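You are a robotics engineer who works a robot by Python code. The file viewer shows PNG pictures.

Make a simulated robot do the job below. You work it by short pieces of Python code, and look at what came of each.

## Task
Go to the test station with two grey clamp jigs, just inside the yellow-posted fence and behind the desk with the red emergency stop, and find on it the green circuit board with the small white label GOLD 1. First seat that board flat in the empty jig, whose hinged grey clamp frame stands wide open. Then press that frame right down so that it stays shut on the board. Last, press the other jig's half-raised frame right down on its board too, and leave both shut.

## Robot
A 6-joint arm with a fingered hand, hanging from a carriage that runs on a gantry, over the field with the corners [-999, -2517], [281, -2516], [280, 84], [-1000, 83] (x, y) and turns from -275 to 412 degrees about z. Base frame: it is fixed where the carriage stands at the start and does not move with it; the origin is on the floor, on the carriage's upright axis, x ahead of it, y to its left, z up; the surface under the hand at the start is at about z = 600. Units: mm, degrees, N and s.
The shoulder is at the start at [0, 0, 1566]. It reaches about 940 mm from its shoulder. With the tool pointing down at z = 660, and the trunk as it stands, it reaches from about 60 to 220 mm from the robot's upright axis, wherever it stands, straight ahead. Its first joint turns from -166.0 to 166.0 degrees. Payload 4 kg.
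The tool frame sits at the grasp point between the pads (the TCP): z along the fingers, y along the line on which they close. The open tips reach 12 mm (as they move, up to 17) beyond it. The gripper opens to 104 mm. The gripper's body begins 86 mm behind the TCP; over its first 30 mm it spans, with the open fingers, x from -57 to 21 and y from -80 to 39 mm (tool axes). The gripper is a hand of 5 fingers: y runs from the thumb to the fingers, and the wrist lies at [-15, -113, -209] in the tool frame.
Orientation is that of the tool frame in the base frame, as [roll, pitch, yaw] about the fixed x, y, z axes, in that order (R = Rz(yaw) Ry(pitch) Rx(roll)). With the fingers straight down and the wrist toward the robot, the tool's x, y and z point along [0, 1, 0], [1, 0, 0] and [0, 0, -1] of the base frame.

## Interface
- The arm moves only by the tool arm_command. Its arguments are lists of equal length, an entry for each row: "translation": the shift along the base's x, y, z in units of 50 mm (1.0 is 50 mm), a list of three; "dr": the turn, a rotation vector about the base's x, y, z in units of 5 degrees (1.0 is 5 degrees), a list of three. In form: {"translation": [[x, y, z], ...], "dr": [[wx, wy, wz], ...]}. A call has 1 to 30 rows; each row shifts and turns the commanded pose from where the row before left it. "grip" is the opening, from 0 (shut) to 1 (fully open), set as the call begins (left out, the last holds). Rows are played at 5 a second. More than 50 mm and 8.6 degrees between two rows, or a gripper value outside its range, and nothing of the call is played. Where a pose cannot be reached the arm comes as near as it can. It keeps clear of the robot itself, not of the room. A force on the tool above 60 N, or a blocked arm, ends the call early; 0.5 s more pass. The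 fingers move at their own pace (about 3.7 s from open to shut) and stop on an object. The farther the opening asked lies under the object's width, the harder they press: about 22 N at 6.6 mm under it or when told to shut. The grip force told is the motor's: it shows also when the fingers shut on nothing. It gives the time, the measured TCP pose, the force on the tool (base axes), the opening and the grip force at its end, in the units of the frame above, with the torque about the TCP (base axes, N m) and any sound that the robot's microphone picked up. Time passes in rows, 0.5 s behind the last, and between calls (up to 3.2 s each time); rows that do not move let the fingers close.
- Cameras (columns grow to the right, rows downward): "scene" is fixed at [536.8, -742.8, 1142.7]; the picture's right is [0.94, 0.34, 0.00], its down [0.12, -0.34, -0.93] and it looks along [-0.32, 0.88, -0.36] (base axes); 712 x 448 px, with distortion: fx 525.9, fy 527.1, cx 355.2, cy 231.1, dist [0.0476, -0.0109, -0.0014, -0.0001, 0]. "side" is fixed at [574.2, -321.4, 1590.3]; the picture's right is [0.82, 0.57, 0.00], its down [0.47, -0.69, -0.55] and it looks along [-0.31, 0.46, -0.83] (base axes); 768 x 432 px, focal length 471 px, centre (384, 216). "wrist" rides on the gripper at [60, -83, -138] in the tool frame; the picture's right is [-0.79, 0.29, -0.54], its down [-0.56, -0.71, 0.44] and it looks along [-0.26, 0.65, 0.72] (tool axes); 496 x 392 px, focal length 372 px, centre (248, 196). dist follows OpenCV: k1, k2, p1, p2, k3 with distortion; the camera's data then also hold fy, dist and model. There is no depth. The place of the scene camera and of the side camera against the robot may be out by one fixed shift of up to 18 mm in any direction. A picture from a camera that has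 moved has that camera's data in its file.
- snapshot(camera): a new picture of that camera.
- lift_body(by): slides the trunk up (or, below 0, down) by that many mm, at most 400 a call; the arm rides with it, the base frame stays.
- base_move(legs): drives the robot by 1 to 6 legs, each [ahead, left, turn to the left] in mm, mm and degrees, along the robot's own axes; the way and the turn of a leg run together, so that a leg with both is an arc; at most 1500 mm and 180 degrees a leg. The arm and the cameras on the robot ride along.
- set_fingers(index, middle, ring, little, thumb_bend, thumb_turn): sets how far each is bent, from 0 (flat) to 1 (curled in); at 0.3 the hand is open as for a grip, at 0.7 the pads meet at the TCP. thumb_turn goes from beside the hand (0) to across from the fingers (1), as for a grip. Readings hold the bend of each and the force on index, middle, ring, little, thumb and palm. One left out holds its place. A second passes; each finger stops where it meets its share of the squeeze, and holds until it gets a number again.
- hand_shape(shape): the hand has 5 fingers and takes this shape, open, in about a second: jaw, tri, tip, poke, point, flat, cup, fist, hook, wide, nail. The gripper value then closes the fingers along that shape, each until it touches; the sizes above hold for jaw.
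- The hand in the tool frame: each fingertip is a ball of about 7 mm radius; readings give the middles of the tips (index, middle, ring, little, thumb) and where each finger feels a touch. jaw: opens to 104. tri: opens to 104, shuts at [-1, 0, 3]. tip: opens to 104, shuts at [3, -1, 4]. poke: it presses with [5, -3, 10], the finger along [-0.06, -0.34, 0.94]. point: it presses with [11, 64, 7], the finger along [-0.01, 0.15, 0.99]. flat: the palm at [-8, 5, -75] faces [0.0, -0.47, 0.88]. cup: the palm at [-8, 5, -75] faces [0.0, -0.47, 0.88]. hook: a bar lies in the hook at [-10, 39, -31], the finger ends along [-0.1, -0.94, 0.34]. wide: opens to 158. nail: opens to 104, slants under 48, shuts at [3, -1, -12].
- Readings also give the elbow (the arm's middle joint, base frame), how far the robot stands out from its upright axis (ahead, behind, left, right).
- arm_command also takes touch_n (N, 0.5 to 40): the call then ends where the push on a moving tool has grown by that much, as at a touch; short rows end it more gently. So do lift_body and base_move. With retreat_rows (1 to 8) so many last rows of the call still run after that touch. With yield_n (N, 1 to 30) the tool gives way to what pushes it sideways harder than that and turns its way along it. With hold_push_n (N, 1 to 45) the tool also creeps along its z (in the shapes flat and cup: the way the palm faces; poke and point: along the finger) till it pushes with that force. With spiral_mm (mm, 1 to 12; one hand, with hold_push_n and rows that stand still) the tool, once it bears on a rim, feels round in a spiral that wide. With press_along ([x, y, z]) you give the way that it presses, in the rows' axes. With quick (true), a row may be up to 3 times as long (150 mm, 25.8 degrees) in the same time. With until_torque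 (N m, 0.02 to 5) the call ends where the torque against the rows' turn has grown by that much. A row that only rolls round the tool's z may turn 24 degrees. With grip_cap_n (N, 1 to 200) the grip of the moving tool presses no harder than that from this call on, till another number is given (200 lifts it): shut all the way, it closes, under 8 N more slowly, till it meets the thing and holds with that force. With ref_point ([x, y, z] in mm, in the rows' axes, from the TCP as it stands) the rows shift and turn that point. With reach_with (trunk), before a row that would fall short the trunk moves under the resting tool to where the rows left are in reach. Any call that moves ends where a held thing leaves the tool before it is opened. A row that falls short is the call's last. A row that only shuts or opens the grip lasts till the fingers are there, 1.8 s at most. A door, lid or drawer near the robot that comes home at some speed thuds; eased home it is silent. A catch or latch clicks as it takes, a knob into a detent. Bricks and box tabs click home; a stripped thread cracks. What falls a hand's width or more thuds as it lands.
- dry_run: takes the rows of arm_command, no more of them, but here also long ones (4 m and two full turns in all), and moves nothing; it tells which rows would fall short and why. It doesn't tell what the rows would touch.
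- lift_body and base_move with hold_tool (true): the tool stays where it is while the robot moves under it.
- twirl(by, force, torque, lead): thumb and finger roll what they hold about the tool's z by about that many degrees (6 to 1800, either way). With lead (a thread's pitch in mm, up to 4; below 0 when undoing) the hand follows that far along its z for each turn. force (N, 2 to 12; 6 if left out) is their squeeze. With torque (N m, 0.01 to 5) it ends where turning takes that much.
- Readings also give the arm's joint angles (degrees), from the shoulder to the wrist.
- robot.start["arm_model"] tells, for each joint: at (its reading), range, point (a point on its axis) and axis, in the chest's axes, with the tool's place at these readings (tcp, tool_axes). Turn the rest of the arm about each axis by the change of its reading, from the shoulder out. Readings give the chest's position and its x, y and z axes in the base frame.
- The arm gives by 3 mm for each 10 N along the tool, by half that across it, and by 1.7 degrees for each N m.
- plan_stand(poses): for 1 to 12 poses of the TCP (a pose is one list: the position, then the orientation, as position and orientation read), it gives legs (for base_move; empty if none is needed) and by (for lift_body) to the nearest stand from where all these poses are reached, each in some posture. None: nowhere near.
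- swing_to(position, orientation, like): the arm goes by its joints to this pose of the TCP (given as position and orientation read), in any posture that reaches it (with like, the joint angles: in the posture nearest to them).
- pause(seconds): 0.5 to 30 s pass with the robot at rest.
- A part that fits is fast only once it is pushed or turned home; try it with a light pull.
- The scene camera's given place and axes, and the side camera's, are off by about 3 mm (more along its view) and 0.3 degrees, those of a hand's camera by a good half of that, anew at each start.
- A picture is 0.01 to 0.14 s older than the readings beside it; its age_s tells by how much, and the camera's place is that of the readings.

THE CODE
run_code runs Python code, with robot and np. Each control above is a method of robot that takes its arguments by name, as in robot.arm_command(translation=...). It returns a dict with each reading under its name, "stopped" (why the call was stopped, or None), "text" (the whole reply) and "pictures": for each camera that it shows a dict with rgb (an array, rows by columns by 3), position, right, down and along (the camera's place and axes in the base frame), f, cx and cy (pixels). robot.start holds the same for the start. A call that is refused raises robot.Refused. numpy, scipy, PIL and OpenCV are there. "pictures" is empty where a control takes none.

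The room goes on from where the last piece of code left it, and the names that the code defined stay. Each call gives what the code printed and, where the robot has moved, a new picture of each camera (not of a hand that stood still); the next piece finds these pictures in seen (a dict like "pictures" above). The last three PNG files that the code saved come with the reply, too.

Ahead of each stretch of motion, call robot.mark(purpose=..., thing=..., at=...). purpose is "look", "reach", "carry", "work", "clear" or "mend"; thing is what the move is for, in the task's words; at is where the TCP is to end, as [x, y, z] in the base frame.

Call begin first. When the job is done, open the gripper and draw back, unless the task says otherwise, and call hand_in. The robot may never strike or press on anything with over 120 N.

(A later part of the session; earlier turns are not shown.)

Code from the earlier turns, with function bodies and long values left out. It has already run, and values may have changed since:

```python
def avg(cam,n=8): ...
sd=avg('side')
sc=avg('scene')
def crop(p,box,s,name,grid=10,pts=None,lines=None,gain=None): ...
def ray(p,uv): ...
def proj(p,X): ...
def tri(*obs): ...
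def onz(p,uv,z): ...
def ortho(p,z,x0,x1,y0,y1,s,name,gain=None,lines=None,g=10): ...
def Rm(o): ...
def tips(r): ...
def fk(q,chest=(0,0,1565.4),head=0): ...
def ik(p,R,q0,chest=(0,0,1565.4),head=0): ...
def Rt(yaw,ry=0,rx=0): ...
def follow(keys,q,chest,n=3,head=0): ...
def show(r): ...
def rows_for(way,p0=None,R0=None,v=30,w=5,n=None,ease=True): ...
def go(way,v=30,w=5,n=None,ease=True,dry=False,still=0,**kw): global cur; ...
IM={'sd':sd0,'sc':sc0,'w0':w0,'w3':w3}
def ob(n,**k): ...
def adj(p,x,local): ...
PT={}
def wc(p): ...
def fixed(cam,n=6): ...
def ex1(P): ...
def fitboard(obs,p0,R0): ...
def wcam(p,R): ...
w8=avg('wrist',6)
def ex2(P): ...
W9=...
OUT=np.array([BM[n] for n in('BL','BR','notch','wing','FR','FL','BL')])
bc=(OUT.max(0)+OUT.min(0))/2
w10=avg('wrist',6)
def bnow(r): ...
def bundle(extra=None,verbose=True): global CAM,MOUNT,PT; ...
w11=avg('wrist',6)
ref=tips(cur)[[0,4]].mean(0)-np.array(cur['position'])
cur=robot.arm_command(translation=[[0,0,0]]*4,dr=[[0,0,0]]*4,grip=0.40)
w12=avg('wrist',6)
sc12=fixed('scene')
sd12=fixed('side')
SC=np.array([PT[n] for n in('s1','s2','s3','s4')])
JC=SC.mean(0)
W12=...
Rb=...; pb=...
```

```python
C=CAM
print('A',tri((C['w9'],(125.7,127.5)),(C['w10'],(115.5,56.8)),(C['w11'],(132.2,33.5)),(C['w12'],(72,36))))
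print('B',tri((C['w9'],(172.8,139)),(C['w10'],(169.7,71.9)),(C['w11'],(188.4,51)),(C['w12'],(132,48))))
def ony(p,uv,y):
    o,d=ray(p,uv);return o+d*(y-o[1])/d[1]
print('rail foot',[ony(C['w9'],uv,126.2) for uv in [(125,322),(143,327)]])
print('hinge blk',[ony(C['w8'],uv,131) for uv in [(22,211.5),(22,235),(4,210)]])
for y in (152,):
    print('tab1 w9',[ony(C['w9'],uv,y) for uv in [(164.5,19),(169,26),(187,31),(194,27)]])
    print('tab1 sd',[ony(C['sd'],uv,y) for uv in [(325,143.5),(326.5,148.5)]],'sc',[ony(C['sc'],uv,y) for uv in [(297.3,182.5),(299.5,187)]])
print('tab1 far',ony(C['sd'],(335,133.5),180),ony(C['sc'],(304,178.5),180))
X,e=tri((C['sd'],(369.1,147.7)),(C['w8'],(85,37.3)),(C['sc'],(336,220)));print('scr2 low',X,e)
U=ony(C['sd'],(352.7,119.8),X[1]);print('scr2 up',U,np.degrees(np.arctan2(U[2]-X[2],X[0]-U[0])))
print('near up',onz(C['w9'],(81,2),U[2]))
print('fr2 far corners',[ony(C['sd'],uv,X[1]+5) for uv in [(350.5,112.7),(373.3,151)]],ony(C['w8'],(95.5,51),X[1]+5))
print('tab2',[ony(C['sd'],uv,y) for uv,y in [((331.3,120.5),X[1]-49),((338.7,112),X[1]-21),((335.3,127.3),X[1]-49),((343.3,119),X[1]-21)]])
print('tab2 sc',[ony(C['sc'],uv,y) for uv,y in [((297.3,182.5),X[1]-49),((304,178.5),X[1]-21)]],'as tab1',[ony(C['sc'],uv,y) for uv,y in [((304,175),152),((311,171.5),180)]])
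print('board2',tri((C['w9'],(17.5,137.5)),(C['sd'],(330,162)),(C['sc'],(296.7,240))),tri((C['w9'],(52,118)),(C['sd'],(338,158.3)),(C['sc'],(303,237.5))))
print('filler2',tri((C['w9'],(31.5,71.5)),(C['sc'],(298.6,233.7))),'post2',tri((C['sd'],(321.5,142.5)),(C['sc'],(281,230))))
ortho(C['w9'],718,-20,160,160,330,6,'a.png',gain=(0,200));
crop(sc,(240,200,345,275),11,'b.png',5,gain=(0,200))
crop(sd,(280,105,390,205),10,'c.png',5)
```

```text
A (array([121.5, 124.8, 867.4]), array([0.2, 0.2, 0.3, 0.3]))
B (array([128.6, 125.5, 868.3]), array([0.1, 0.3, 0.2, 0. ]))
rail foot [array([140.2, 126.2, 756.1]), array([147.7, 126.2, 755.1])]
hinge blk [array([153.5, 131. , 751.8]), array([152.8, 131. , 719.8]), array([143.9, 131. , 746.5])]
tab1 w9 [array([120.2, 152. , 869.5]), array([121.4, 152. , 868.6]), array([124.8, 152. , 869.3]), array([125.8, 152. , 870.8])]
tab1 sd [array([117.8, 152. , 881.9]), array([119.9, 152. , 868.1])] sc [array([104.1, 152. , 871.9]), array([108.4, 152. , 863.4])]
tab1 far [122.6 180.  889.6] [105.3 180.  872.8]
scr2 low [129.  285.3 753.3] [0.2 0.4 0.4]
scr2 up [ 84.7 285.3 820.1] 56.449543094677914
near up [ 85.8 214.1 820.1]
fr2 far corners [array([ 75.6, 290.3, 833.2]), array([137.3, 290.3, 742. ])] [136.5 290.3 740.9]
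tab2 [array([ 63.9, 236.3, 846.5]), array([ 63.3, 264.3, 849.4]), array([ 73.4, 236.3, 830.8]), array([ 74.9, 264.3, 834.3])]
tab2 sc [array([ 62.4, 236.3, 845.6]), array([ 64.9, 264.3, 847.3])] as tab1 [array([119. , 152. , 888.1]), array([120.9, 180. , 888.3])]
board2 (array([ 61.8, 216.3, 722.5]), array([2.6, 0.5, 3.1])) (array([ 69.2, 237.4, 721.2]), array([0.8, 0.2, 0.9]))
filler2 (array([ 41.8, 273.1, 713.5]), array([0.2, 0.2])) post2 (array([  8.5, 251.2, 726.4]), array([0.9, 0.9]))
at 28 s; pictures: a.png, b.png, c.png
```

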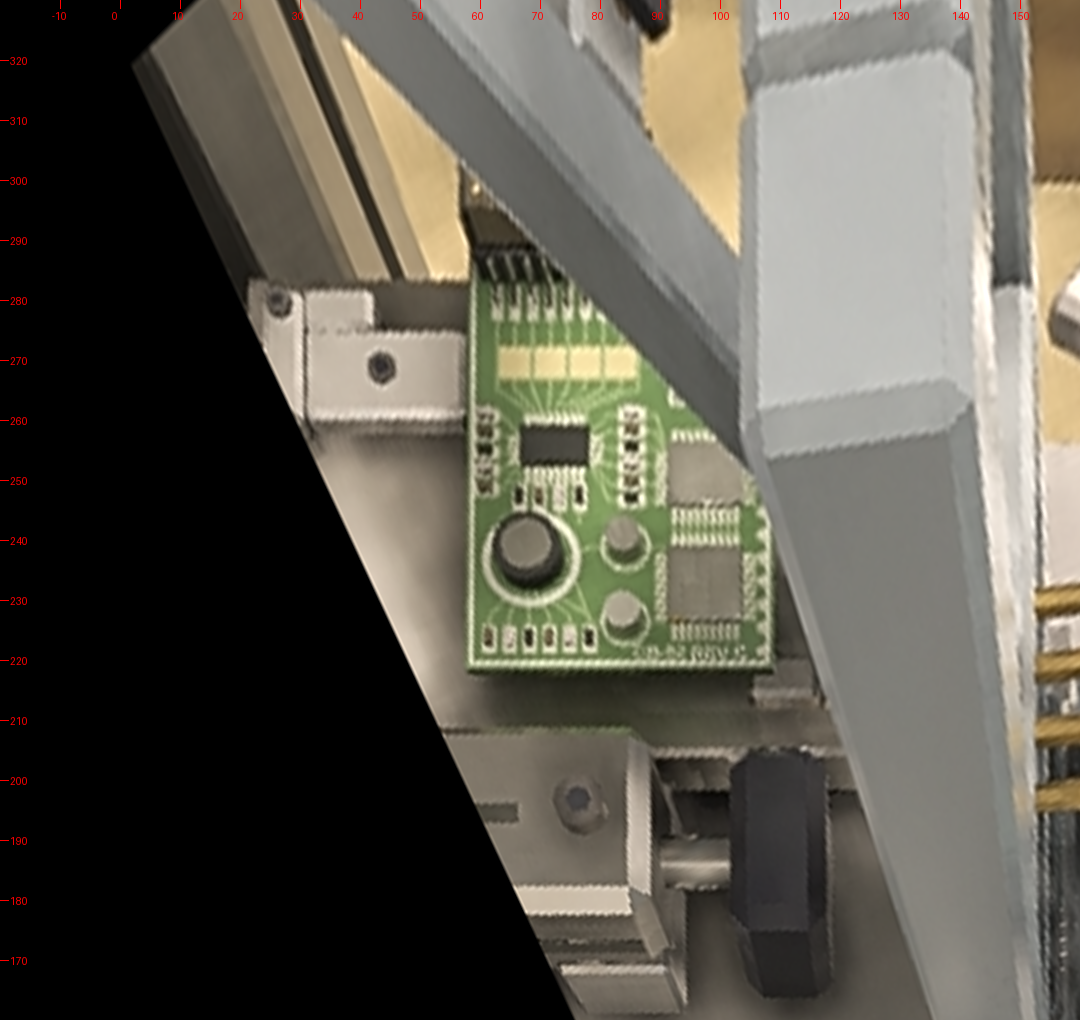

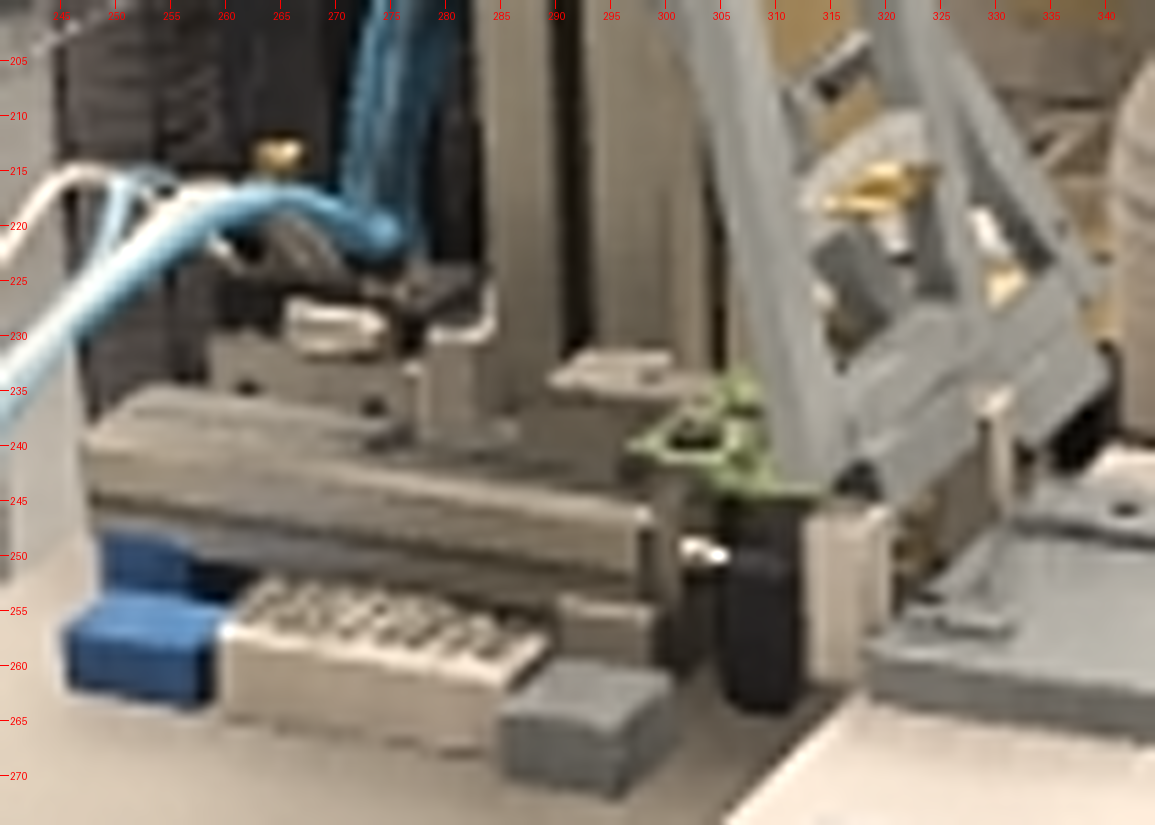

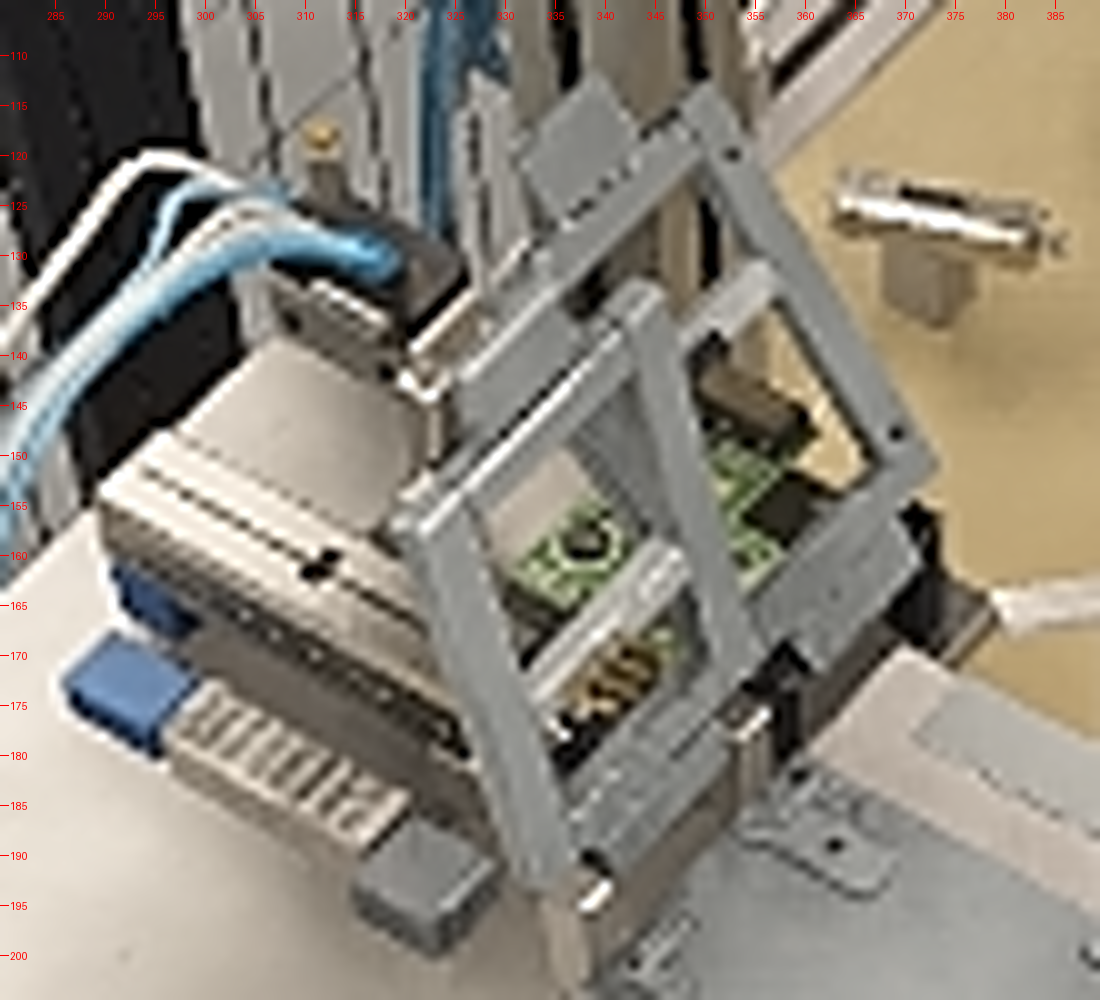

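```python
# cable and post near the second jig
cs=np.array([(307,34),(313,45),(320,56),(329,64),(340,67.5),(350,68.3),(360,66.5),(368,63),(375,55),(383,39),(393,24),(404,13)],float)
cs=np.concatenate([np.linspace(a,b,10) for a,b in zip(cs[:-1],cs[1:])])
for uv in [(270,107),(281,123),(297,130),(315,126),(330,117),(342,98),(353,72),(366,46)]:
    b=min((tri((C['sc'],uv),(C['sd'],c)) for c in cs),key=lambda t:t[1][0]);print('cable',b)
for a,b in [((329,100),(281,200)),((353,100),(304,200))]:
    o1,d1=ray(C['sd'],a);o2,d2=ray(C['sc'],b);t=np.linalg.solve(np.c_[d1[:2],-d2[:2]],(o2-o1)[:2]);print('post edge',o1+t[0]*d1)
R1=Rt(176,-6)
robot.mark(purpose='clear',thing='green circuit board labelled GOLD 1',at=[185,150,905])
way=[((190,157,775),None),((198,152,840),Rt(171,7)),((185,150,905),Rt(174,2))]
go(way,dry=True,v=20);go(way,v=20)
w13=avg('wrist',6);r13=cur;sc13=fixed('scene');sd13=fixed('side')
crop(w13,(0,100,300,392),4,'a.png',10)
crop(sc13,(305,215,395,280),13,'b.png',5)
crop(sd13,(335,170,410,240),13,'c.png',5)
```

```text
cable (array([-22.2, 292.2, 989.7]), array([0.5, 0.5]))
cable (array([  1.6, 291.7, 957.6]), array([0.3, 0.3]))
cable (array([ 37.7, 294.1, 944.6]), array([0.6, 0.6]))
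cable (array([ 79.2, 298.8, 954.5]), array([0.4, 0.4]))
cable (array([111.4, 303.6, 974.7]), array([0.3, 0.3]))
cable (array([ 142.9,  294. , 1015.7]), array([0.1, 0.1]))
cable (array([ 163.1,  304.7, 1065.8]), array([0.1, 0.1]))
cable (array([ 195.8,  287.8, 1115.3]), array([0.1, 0.1]))
post edge [-36.3 343.9 772.1]
post edge [  1.  393.2 754.3]
every row is in reach
fingertips at the last pose, as now bent (base frame): [[180.0, 177.0, 901.0], [197.0, 145.0, 951.0], [213.0, 140.0, 959.0], [229.0, 135.0, 965.0], [182.0, 121.0, 902.0]]
{'stopped': None, 't': 30.0, 'position': [185.6, 149.5, 905.6], 'orientation': [179.7, -2.2, 173.9], 'contact_force': [0.7, 1.0, -0.3], 'wrist_torque': [0.0, -0.03, -0.01], 'grip_width': 42.9, 'grip_force': 0.1, 'bend': [0.54, 0.93, 0.95, 0.96, 0.53, 1.0], 'finger forces': [0.0, 0.0, 0.0, 0.1, 0.1, 0.0], 'fingertips': [[8.3, 26.9, 4.8], [-10.7, -3.7, -46.7], [-25.7, -7.0, -56.0], [-42.0, -10.2, -62.4], [0.0, -29.2, 2.6]], 'joint angles': [-69.7, -20.1, 0.0, 113.9, -18.6, -56.3, 5.5], "joints allow a turn about the tool's z of": [0.0, 0.0], 'robot x, y, heading': [139.9, -184.1, -0.1], 'chest position': [140.1, -188.6, 1495.5]}
at 30 s; pictures: scene, wrist, side, a.png, b.png, c.png
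```

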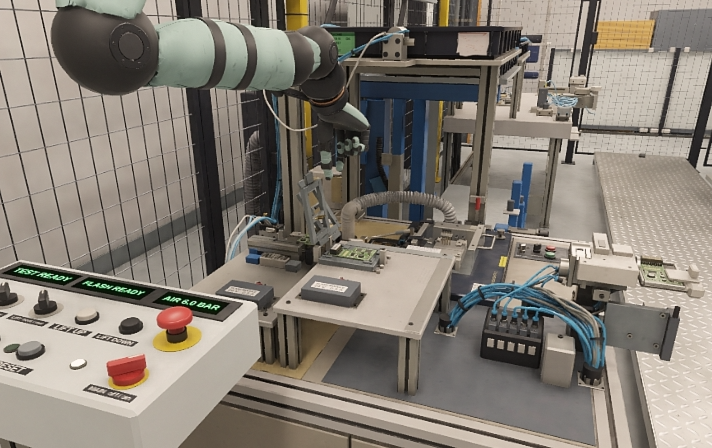

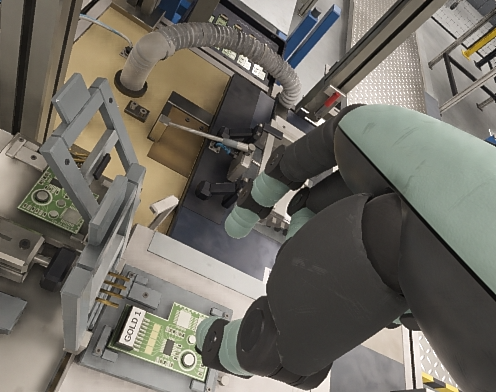

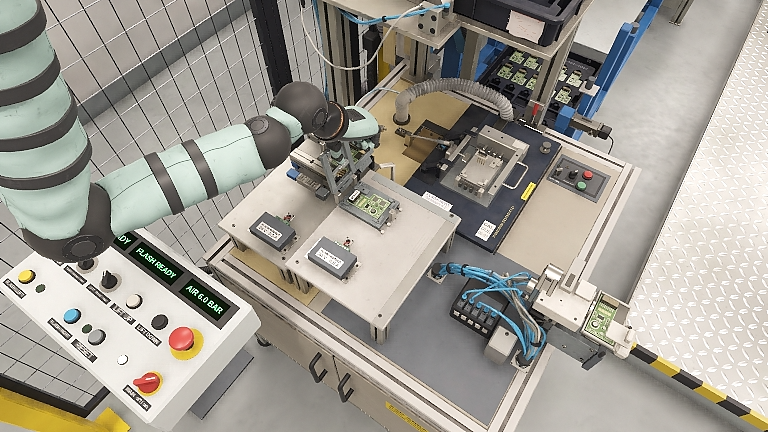

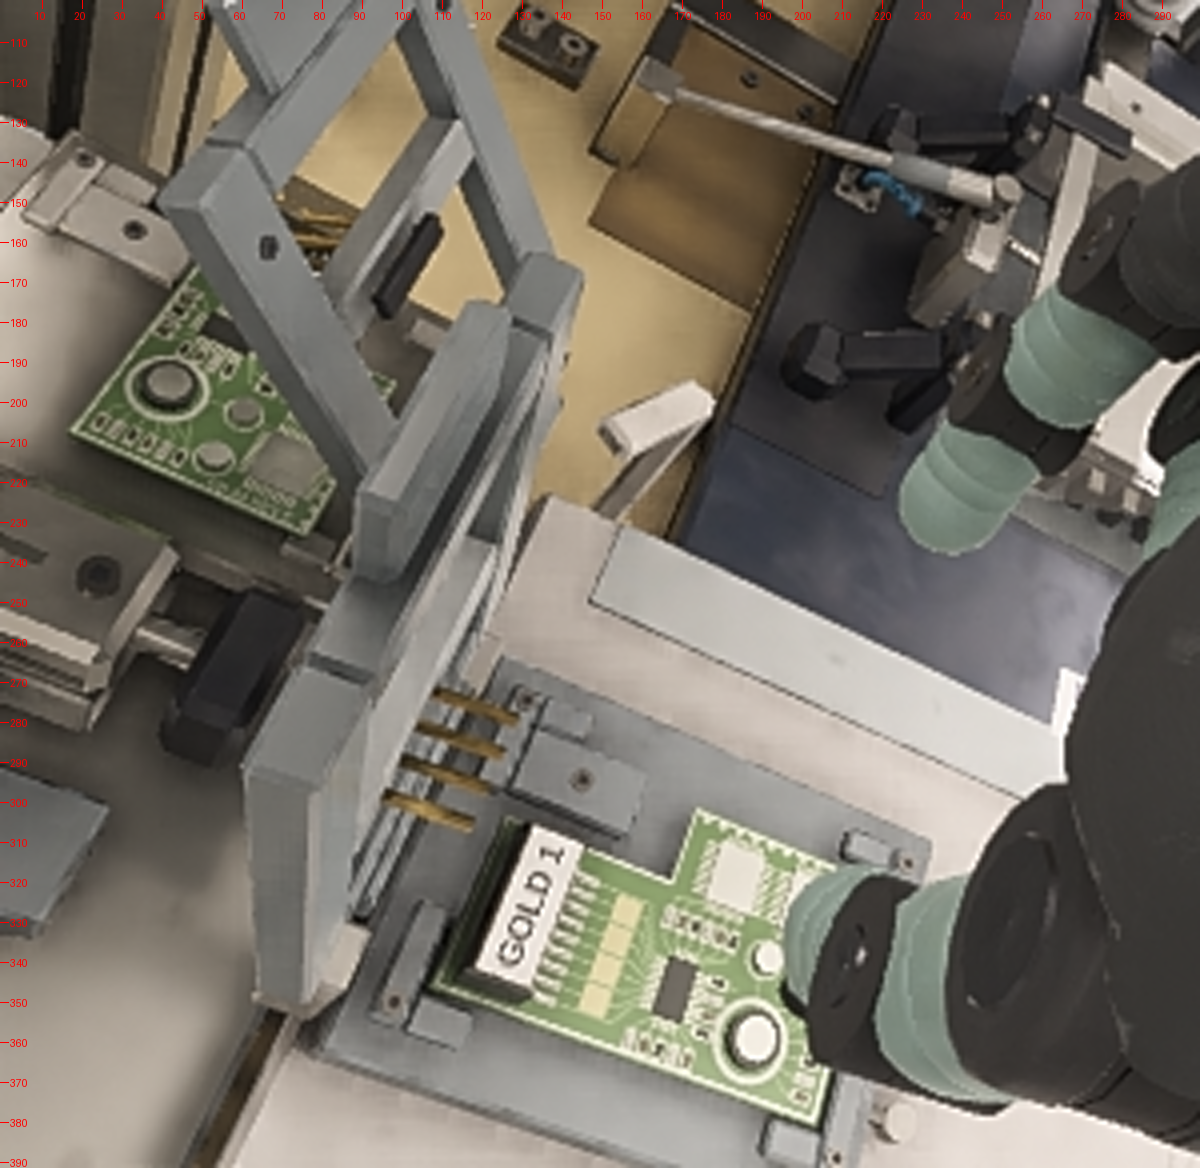

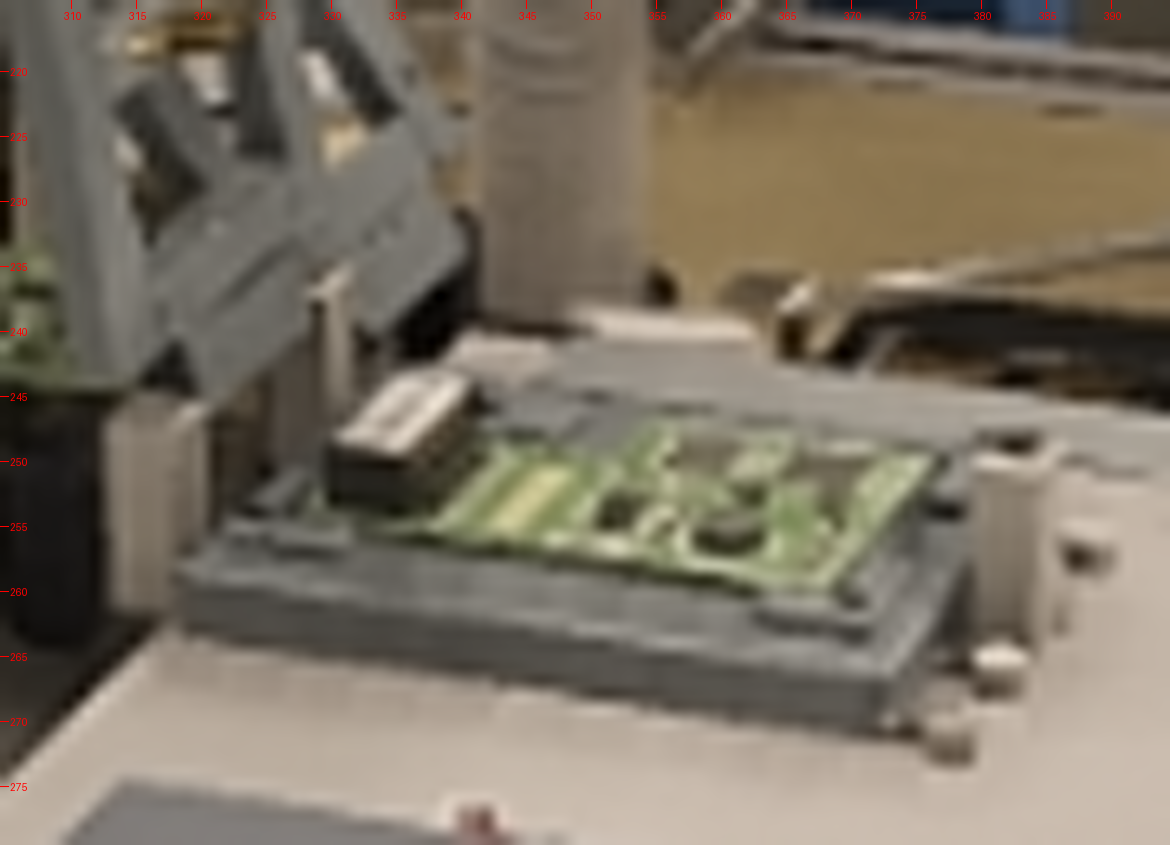

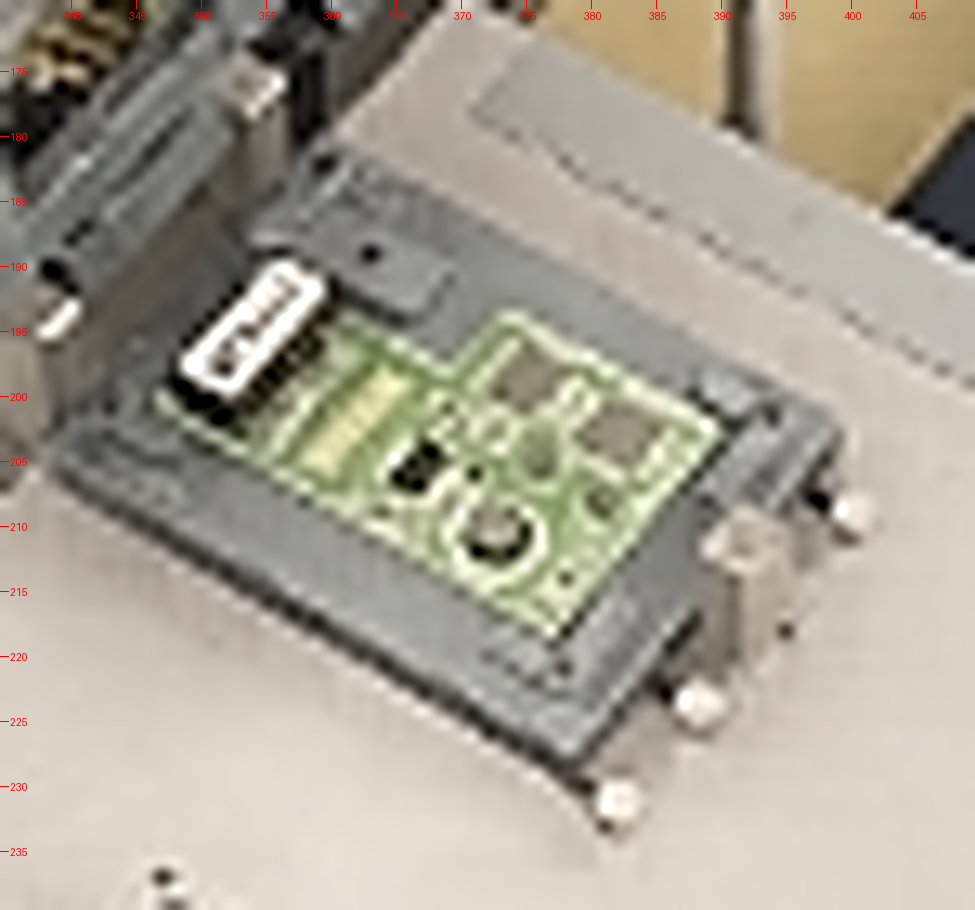

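```python
IM['w13']=w13
ob('s1',w13=(98,349.8));ob('s4',w13=(208.5,388.8));ob('s2',w13=(130.9,274.3));ob('s3',w13=(226.4,314.8));ob('hole',w13=(145.1,294.2));ob('pin',w13=(117.8,305.7));ob('knob2',w13=(223.3,379.8));ob('cap2',w13=(41,194.5),w9=(52,118))
bundle(ex2,False);C=CAM
W13=dict(BL=(107,346.3),wing=(173.3,301.3),notch=(167.2,319.5),FL=(203.5,380.3),chip=(168.2,346.8),La=(132.8,305.5),Lb=(145.3,310),Lc=(131.7,346),Ld=(118.5,341.5))
pb,Rb=fitboard([(C['w13'],W13,1),(CAM['w12'],W12,1),(CAM['sc'],dict(FL=(367.6,260.7),FR=(376.8,249.4),label=(335.7,245.7)),1),(CAM['sd'],dict(FL=(376.8,219),FR=(391,202.6),chip=(366.7,205.2),label=(354,194.6),wing=(373.5,193)),1)],np.array([170,140,738.]),Rm([0,0,90]))
print(pb+OUT@Rb.T,[PT[n] for n in('s1','s2','s3','s4','hole')])
print('tab1 near',tri((C['w13'],(92,222.5)),(C['sd'],(325,142.7)),(C['sc'],(304,175))),'far',tri((C['w13'],(120.5,175.5)),(C['sc'],(311,171.5))))
print('tab2 near',tri((C['w13'],(55,100)),(C['sd'],(331.3,120.5)),(C['sc'],(297.3,182.5))),'far',tri((C['w13'],(78,73)),(C['sd'],(338.7,112))))
print('scr near',tri((C['w13'],(66.5,161.3)),(C['w9'],(81,2))),'far',tri((C['w13'],(109,100)),(C['sd'],(352.7,119.8))))
ortho(C['w13'],737,140,290,110,220,8,'a.png');
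crop(w13,(0,50,170,260),6,'b.png',10)
```

```text
board [169.6 139.  736.7] [ 0.1  0.6 90. ] rms 0.52
[[169.4 138.8 736.7]
 [169.3 174.5 736.4]
 [207.7 174.3 736.3]
 [206.7 191.5 736.2]
 [253.6 191.6 736.1]
 [254.1 138.8 736.7]
 [169.4 138.8 736.7]] [array([164.2, 134.3, 738.4]), array([163.7, 197.5, 738.5]), array([258.3, 197.6, 738.4]), array([258.9, 134.6, 738.4]), array([181.3, 186.4, 737.9])]
tab1 near (array([119. , 150.4, 888. ]), array([0.8, 1. , 0.6])) far (array([119.5, 180.3, 887.9]), array([0.8, 0.8]))
tab2 near (array([ 62.3, 236.7, 845.4]), array([0.4, 0.5, 0.7])) far (array([ 63.3, 263.6, 849.4]), array([0.6, 0.6]))
scr near (array([ 84.1, 218.6, 816.8]), array([0.1, 0.1])) far (array([ 83. , 286.4, 817.5]), array([0.8, 0.8]))
at 30 s; pictures: a.png, b.png
```

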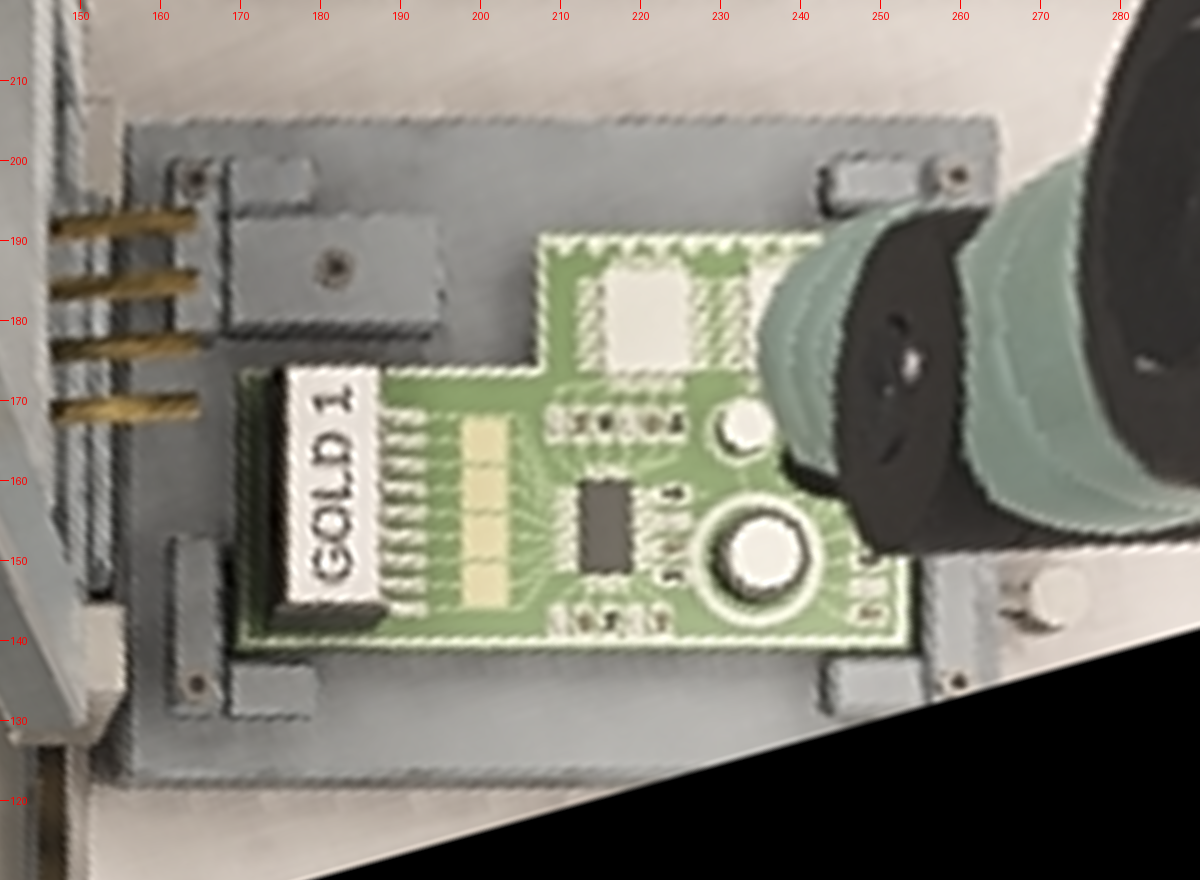

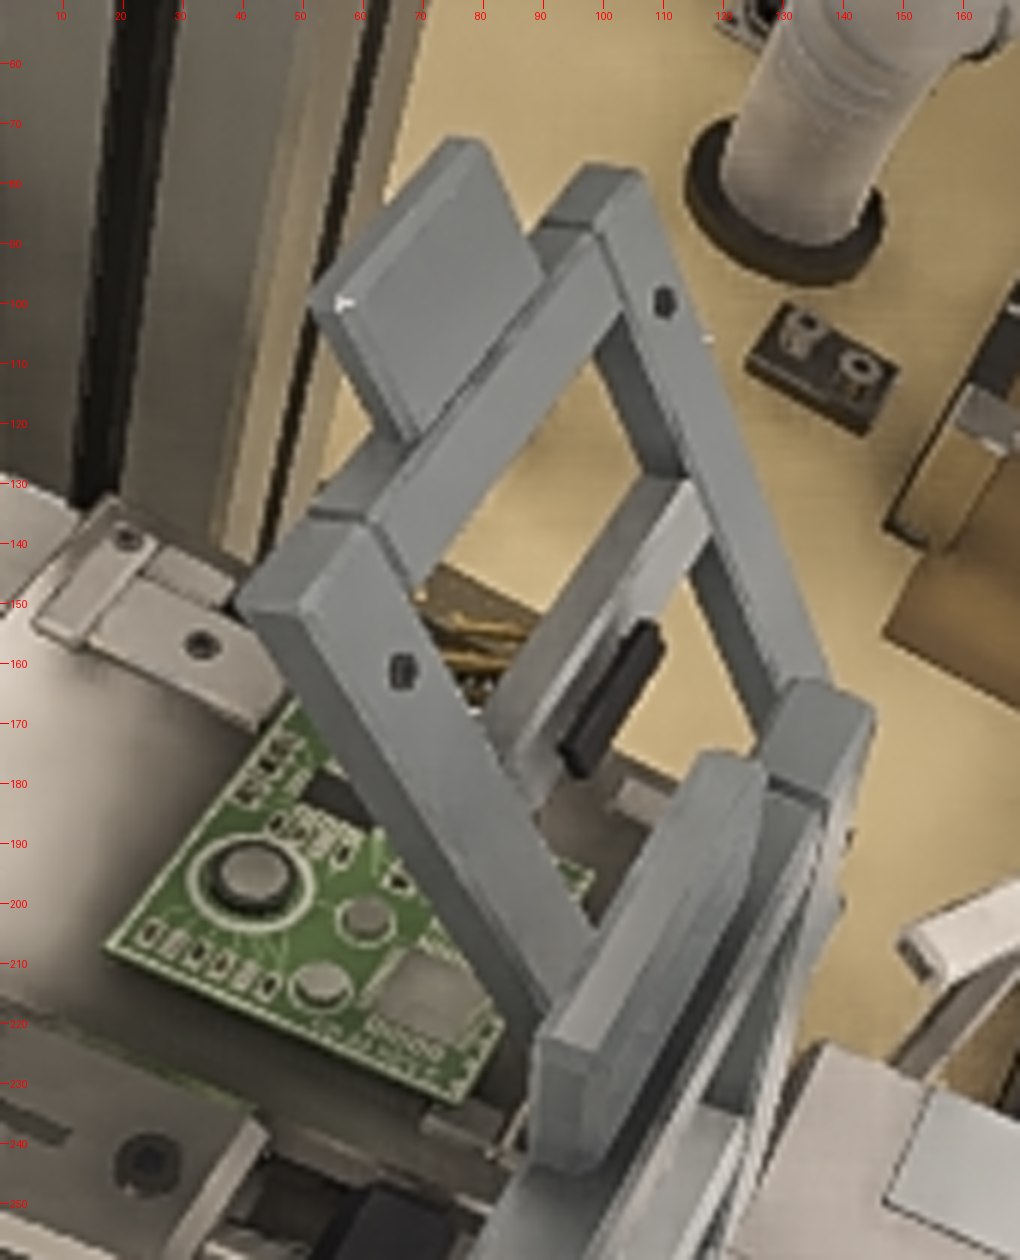

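```python
robot.mark(purpose='reach',thing="the empty jig's grey clamp frame",at=[106,166,884])
cur=robot.hand_shape(shape='poke');print(cur['text']);print(tips(cur))
sc14=fixed('scene')
T=tips(cur)[0]
crop(sc14,(295,100,385,210),9,'a.png',5,pts=proj(sc14,tips(cur)),lines=[proj(sc14,[T+[0,dy,dz],T+[70,dy,dz]]) for dy,dz in((15,10),(15,20))])
```

```text
t: 31.6
position: [185.7, 149.8, 905.6]
orientation: [179.8, -2.3, 173.9]
contact_force: [-0.7, -0.3, -0.1]
wrist_torque: [0.0, -0.02, -0.02]
grip_width: 0.1
grip_force: 0.0
shape: poke
bend: [0.69, 0.9, 0.92, 0.92, 1.0, 0.97]
finger forces: [0.1, 0.1, 0.0, 0.1, 0.0, 0.1]
fingertips: [[5.7, 6.1, 5.6], [-10.1, -3.3, -42.8], [-26.0, -7.6, -49.9], [-42.5, -9.5, -54.4], [9.7, 0.8, -39.6]]
joint angles: [-69.7, -20.1, 0.0, 113.8, -18.7, -56.3, 5.6]
elbow: [108.9, -276.7, 1129.7]
trunk travel left (down, up): [-446.0, 152.0]
robot x, y, heading: [139.9, -184.1, -0.1]
stands out: [310.0, 96.0, 382.0, 157.0]
chest position: [140.2, -188.6, 1495.5]
chest axes: [[1.0, 0.0, 0.0], [0.0, 1.0, 0.0], [0.0, 0.0, 1.0]]
[[180.5 156.5 900.3]
 [197.1 145.1 947.9]
 [212.7 139.1 954.4]
 [229.1 135.4 958.2]
 [177.7 151.3 945.6]]
at 32 s; pictures: scene, wrist, side, a.png
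```

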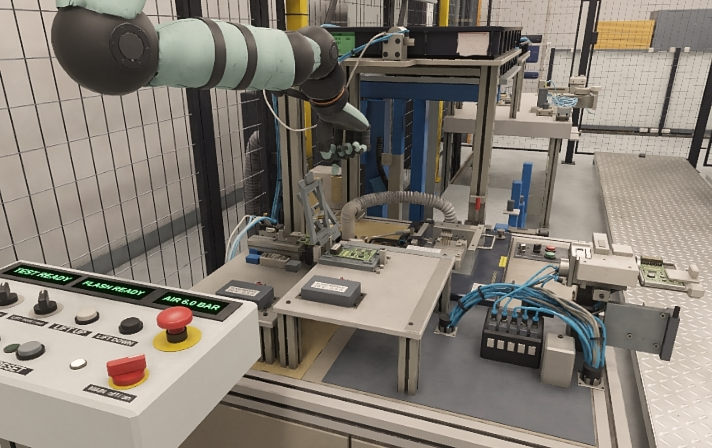

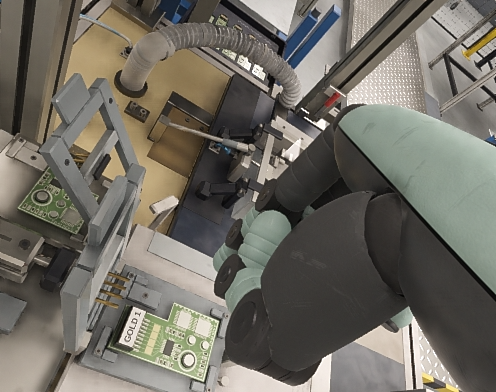

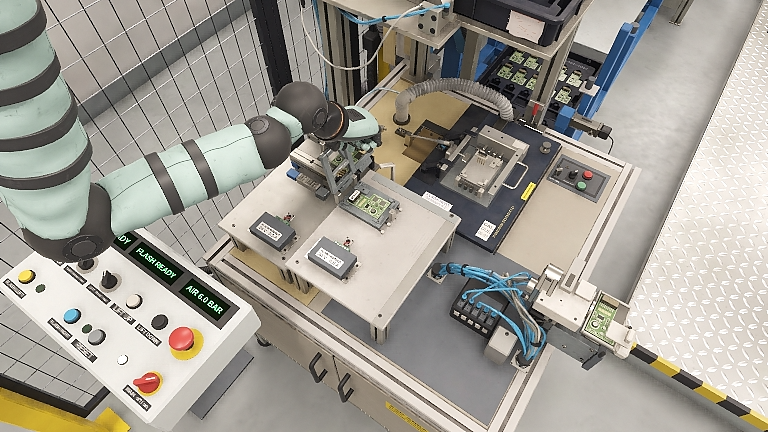

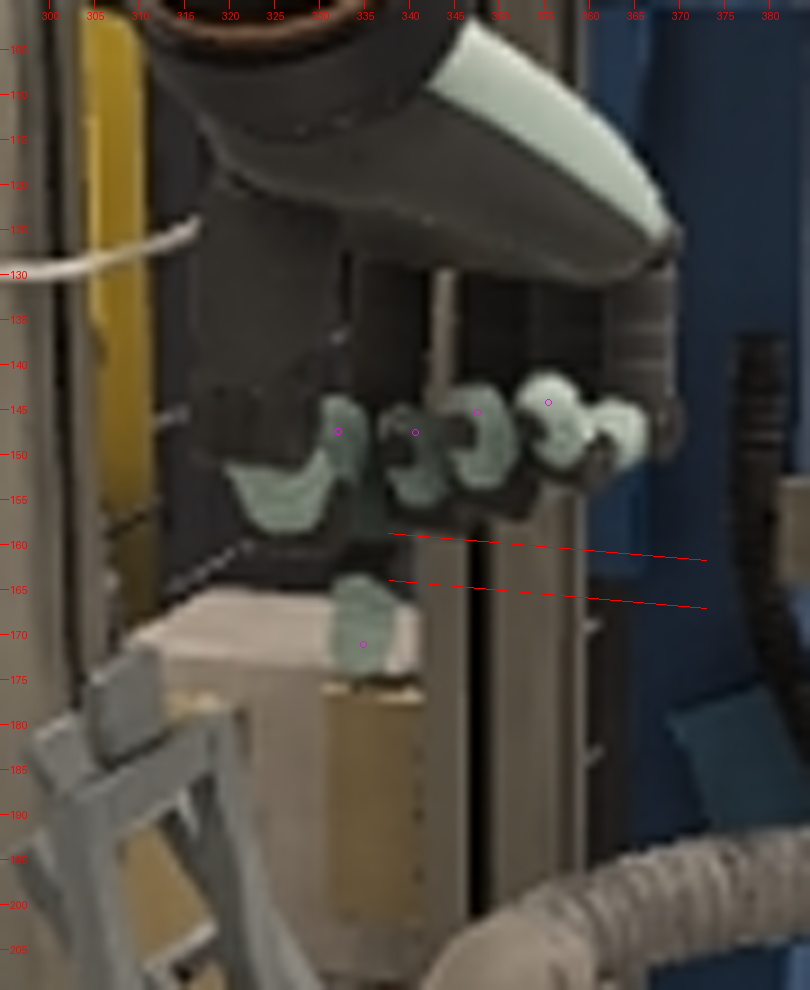

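```python
TI=np.array([5.6,4,5.3])
def tp(p,R): return (np.array(p,float)-R@TI,R)
R1=Rt(178,-2)
H1=np.array([146,165,752.])
def arc1(th,r=130,d=10):
    a=np.radians(th);return H1+np.array([r*np.cos(a)-d*np.sin(a),0,r*np.sin(a)+d*np.cos(a)])
way=[tp((128,162,910),Rt(177,-1)),tp((104,164,902),R1),tp((100,165,879),R1)]
go(way+[tp(arc1(t),R1) for t in range(100,-1,-10)],dry=True,v=16)
go(way,v=14)
print(tips(cur)[0])
sc15=fixed('scene');w15=avg('wrist',3)
crop(sc15,(270,130,370,260),8,'a.png',5,pts=proj(sc15,tips(cur)))
```

```text
every row is in reach
fingertips at the last pose, as now bent (base frame): [[276.0, 167.0, 761.0], [290.0, 158.0, 809.0], [305.0, 152.0, 817.0], [321.0, 151.0, 824.0], [271.0, 161.0, 805.0]]
{'stopped': None, 't': 34.1, 'position': [104.5, 161.8, 883.9], 'orientation': [-179.8, 2.2, 177.8], 'contact_force': [0.3, -0.7, 0.5], 'wrist_torque': [-0.02, 0.03, 0.01], 'grip_width': 0.1, 'grip_force': 0.1, 'bend': [0.71, 0.93, 0.95, 0.96, 1.0, 1.0], 'finger forces': [0.0, 0.0, 0.0, 0.0, 0.0, 0.1], 'fingertips': [[4.9, 0.0, 2.5], [-10.4, -3.8, -46.4], [-26.2, -5.9, -55.4], [-41.8, -10.0, -62.2], [6.1, -3.3, -40.9]], 'joint angles': [-104.3, -18.2, 0.0, 109.0, 19.9, -53.9, -4.2], "joints allow a turn about the tool's z of": [30.0, -50.0], 'robot x, y, heading': [139.9, -184.1, -0.1], 'chest position': [140.1, -188.6, 1495.5]}
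[ 99.7 162.  881.2]
at 34 s; pictures: scene, wrist, side, a.png
```

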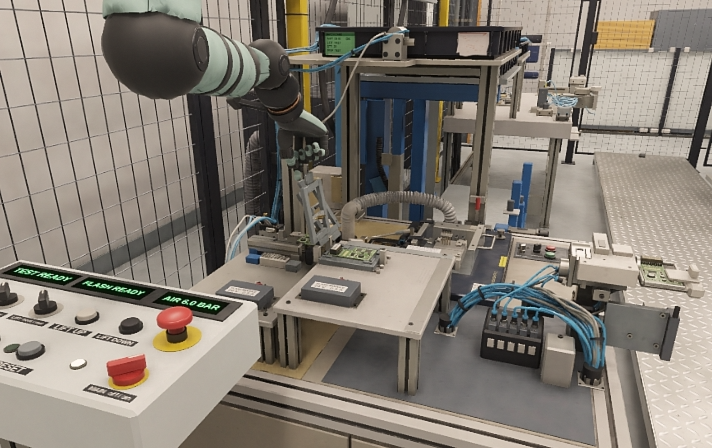

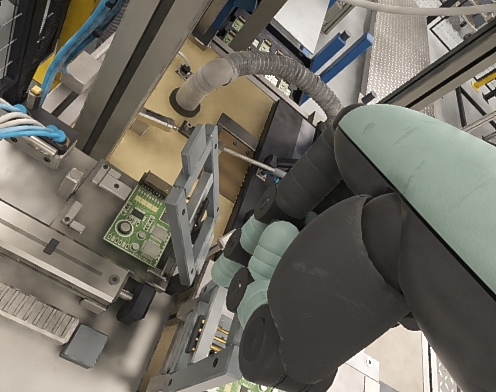

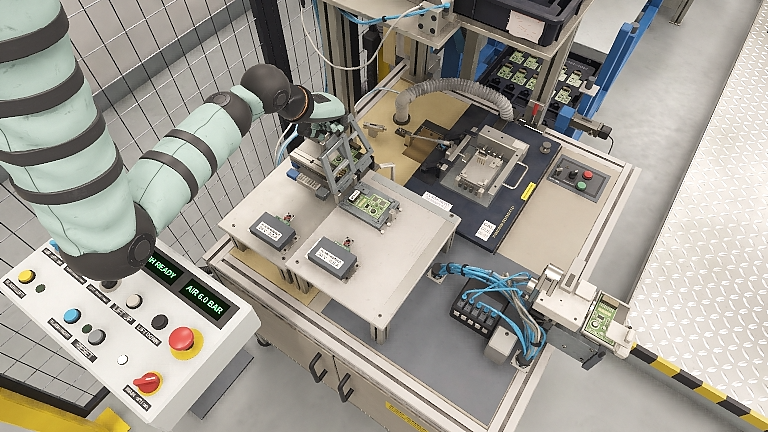

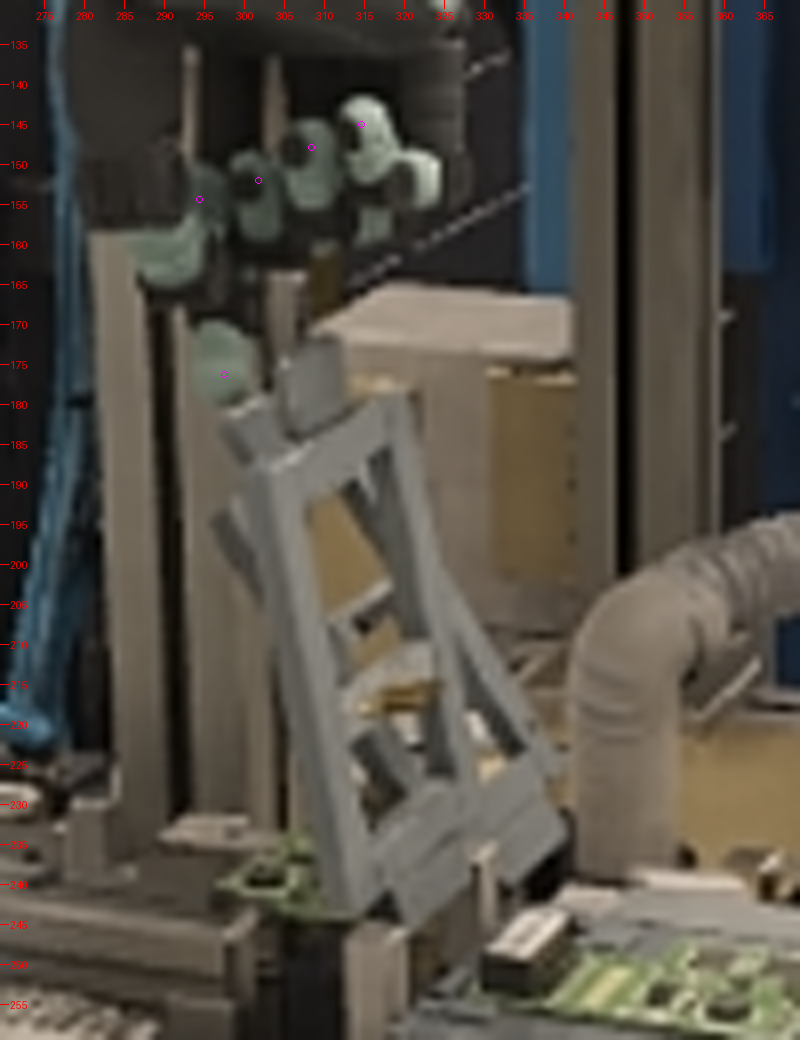

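```python
TI=np.array(cur['fingertips'][0])
robot.mark(purpose='work',thing="the empty jig's grey clamp frame",at=tp(arc1(0),R1)[0].tolist())
go([tp(arc1(t),R1) for t in range(100,39,-5)],v=6,touch_n=12,still=2)
print(cur['text'][-400:],cur.get('mean force'));print(tips(cur)[0])
def frame_lines(H,th,sg=1):
    a=np.radians(th);u=np.array([sg*np.cos(a),0,np.sin(a)]);n=np.array([-sg*np.sin(a),0,np.cos(a)]);y=np.array([0,1,0])
    return [np.array([H+u*r+y*w+n*d for r,w in [(r0,-hw),(r1,-hw),(r1,hw),(r0,hw),(r0,-hw)]]) for r0,r1,hw,d in [(8,119,40,4.5),(119,139,15,3)]]
def look(H,th,sg,bs=(290,165,410,280),bd=(310,120,420,240)):
    global scL,sdL,wL
    scL=fixed('scene');sdL=fixed('side');wL=avg('wrist',4);FLs=frame_lines(H,th,sg)
    crop(scL,bs,9,'a.png',5,pts=proj(scL,tips(cur)[:1]),lines=[proj(scL,l) for l in FLs])
    crop(sdL,bd,9,'b.png',5,pts=proj(sdL,tips(cur)[:1]),lines=[proj(sdL,l) for l in FLs])
    crop(wL,(0,60,340,392),3.5,'c.png',20,pts=proj(wc(wL),tips(cur)[:1]),lines=[proj(wc(wL),l) for l in FLs])
look(H1,40,1)
```

```text
Traceback (most recent call last):
  File "code35", line 4, in <module>
    go([tp(arc1(t),R1) for t in range(100,39,-5)],v=6,touch_n=12,still=2)
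    ~~^^^^^^^^^^^^^^^^^^^^^^^^^^^^^^^^^^^^^^^^^^^^^^^^^^^^^^^^^^^^^^^^^^^
  File "code12", line 23, in go
    cur=robot.arm_command(**rows,**kw);show(cur);return cur
Refused: translation must be a list of 1 to 30 entries
at 34 s; pictures: none, as the robot has not moved
```

```python
def frame_lines(H,th,sg=1):
    a=np.radians(th);u=np.array([sg*np.cos(a),0,np.sin(a)]);n=np.array([-sg*np.sin(a),0,np.cos(a)]);y=np.array([0,1,0])
    return [np.array([H+u*r+y*w+n*d for r,w in [(r0,-hw),(r1,-hw),(r1,hw),(r0,hw),(r0,-hw)]]) for r0,r1,hw,d in [(8,119,40,4.5),(119,139,15,3)]]
def look(H,th,sg,bs=(290,165,410,280),bd=(310,120,420,240)):
    global scL,sdL,wL
    scL=fixed('scene');sdL=fixed('side');wL=avg('wrist',4);FLs=frame_lines(H,th,sg)
    crop(scL,bs,9,'a.png',5,pts=proj(scL,tips(cur)[:1]),lines=[proj(scL,l) for l in FLs])
    crop(sdL,bd,9,'b.png',5,pts=proj(sdL,tips(cur)[:1]),lines=[proj(sdL,l) for l in FLs])
    crop(wL,(0,60,340,392),3.5,'c.png',20,pts=proj(wc(wL),tips(cur)[:1]),lines=[proj(wc(wL),l) for l in FLs])
go([tp(arc1(t),R1) for t in range(100,29,-5)],n=26,touch_n=12)
print(cur['text'][-300:]);print(tips(cur)[0])
look(H1,30,1)
```

```text
{'stopped': None, 't': 42.0, 'position': [259.5, 163.3, 828.4], 'orientation': [179.8, 2.1, 178.2], 'contact_force': [0.7, 0.1, 0.8], 'wrist_torque': [-0.03, -0.04, 0.03], 'grip_width': 0.1, 'grip_force': 0.1, 'bend': [0.71, 0.93, 0.95, 0.96, 1.0, 1.0], 'finger forces': [0.1, 0.0, 0.0, 0.1, 0.0, 0.0], 'fingertips': [[5.2, -1.2, 3.5], [-10.4, -3.8, -46.4], [-26.2, -5.9, -55.4], [-41.8, -10.0, -62.2], [6.1, -3.3, -40.9]], 'joint angles': [-55.4, -12.1, 0.0, 93.8, -25.6, -45.4, -9.3], "joints allow a turn about the tool's z of": [80.0, -60.0], 'robot x, y, heading': [139.9, -184.1, -0.1], 'chest position': [140.2, -188.6,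 1495.5]}
3, 1120.5]
joints allow a turn about the tool's z of: [80.0, -60.0]
trunk travel left (down, up): [-446.0, 152.0]
robot x, y, heading: [139.9, -184.1, -0.1]
stands out: [310.0, 99.0, 394.0, 108.0]
chest position: [140.2, -188.6, 1495.5]
chest axes: [[1.0, 0.0, 0.0], [0.0, 1.0, 0.0], [0.0, 0.0, 1.0]]
[254.4 162.3 824.7]
at 42 s; pictures: scene, wrist, side, a.png, b.png, c.png
```

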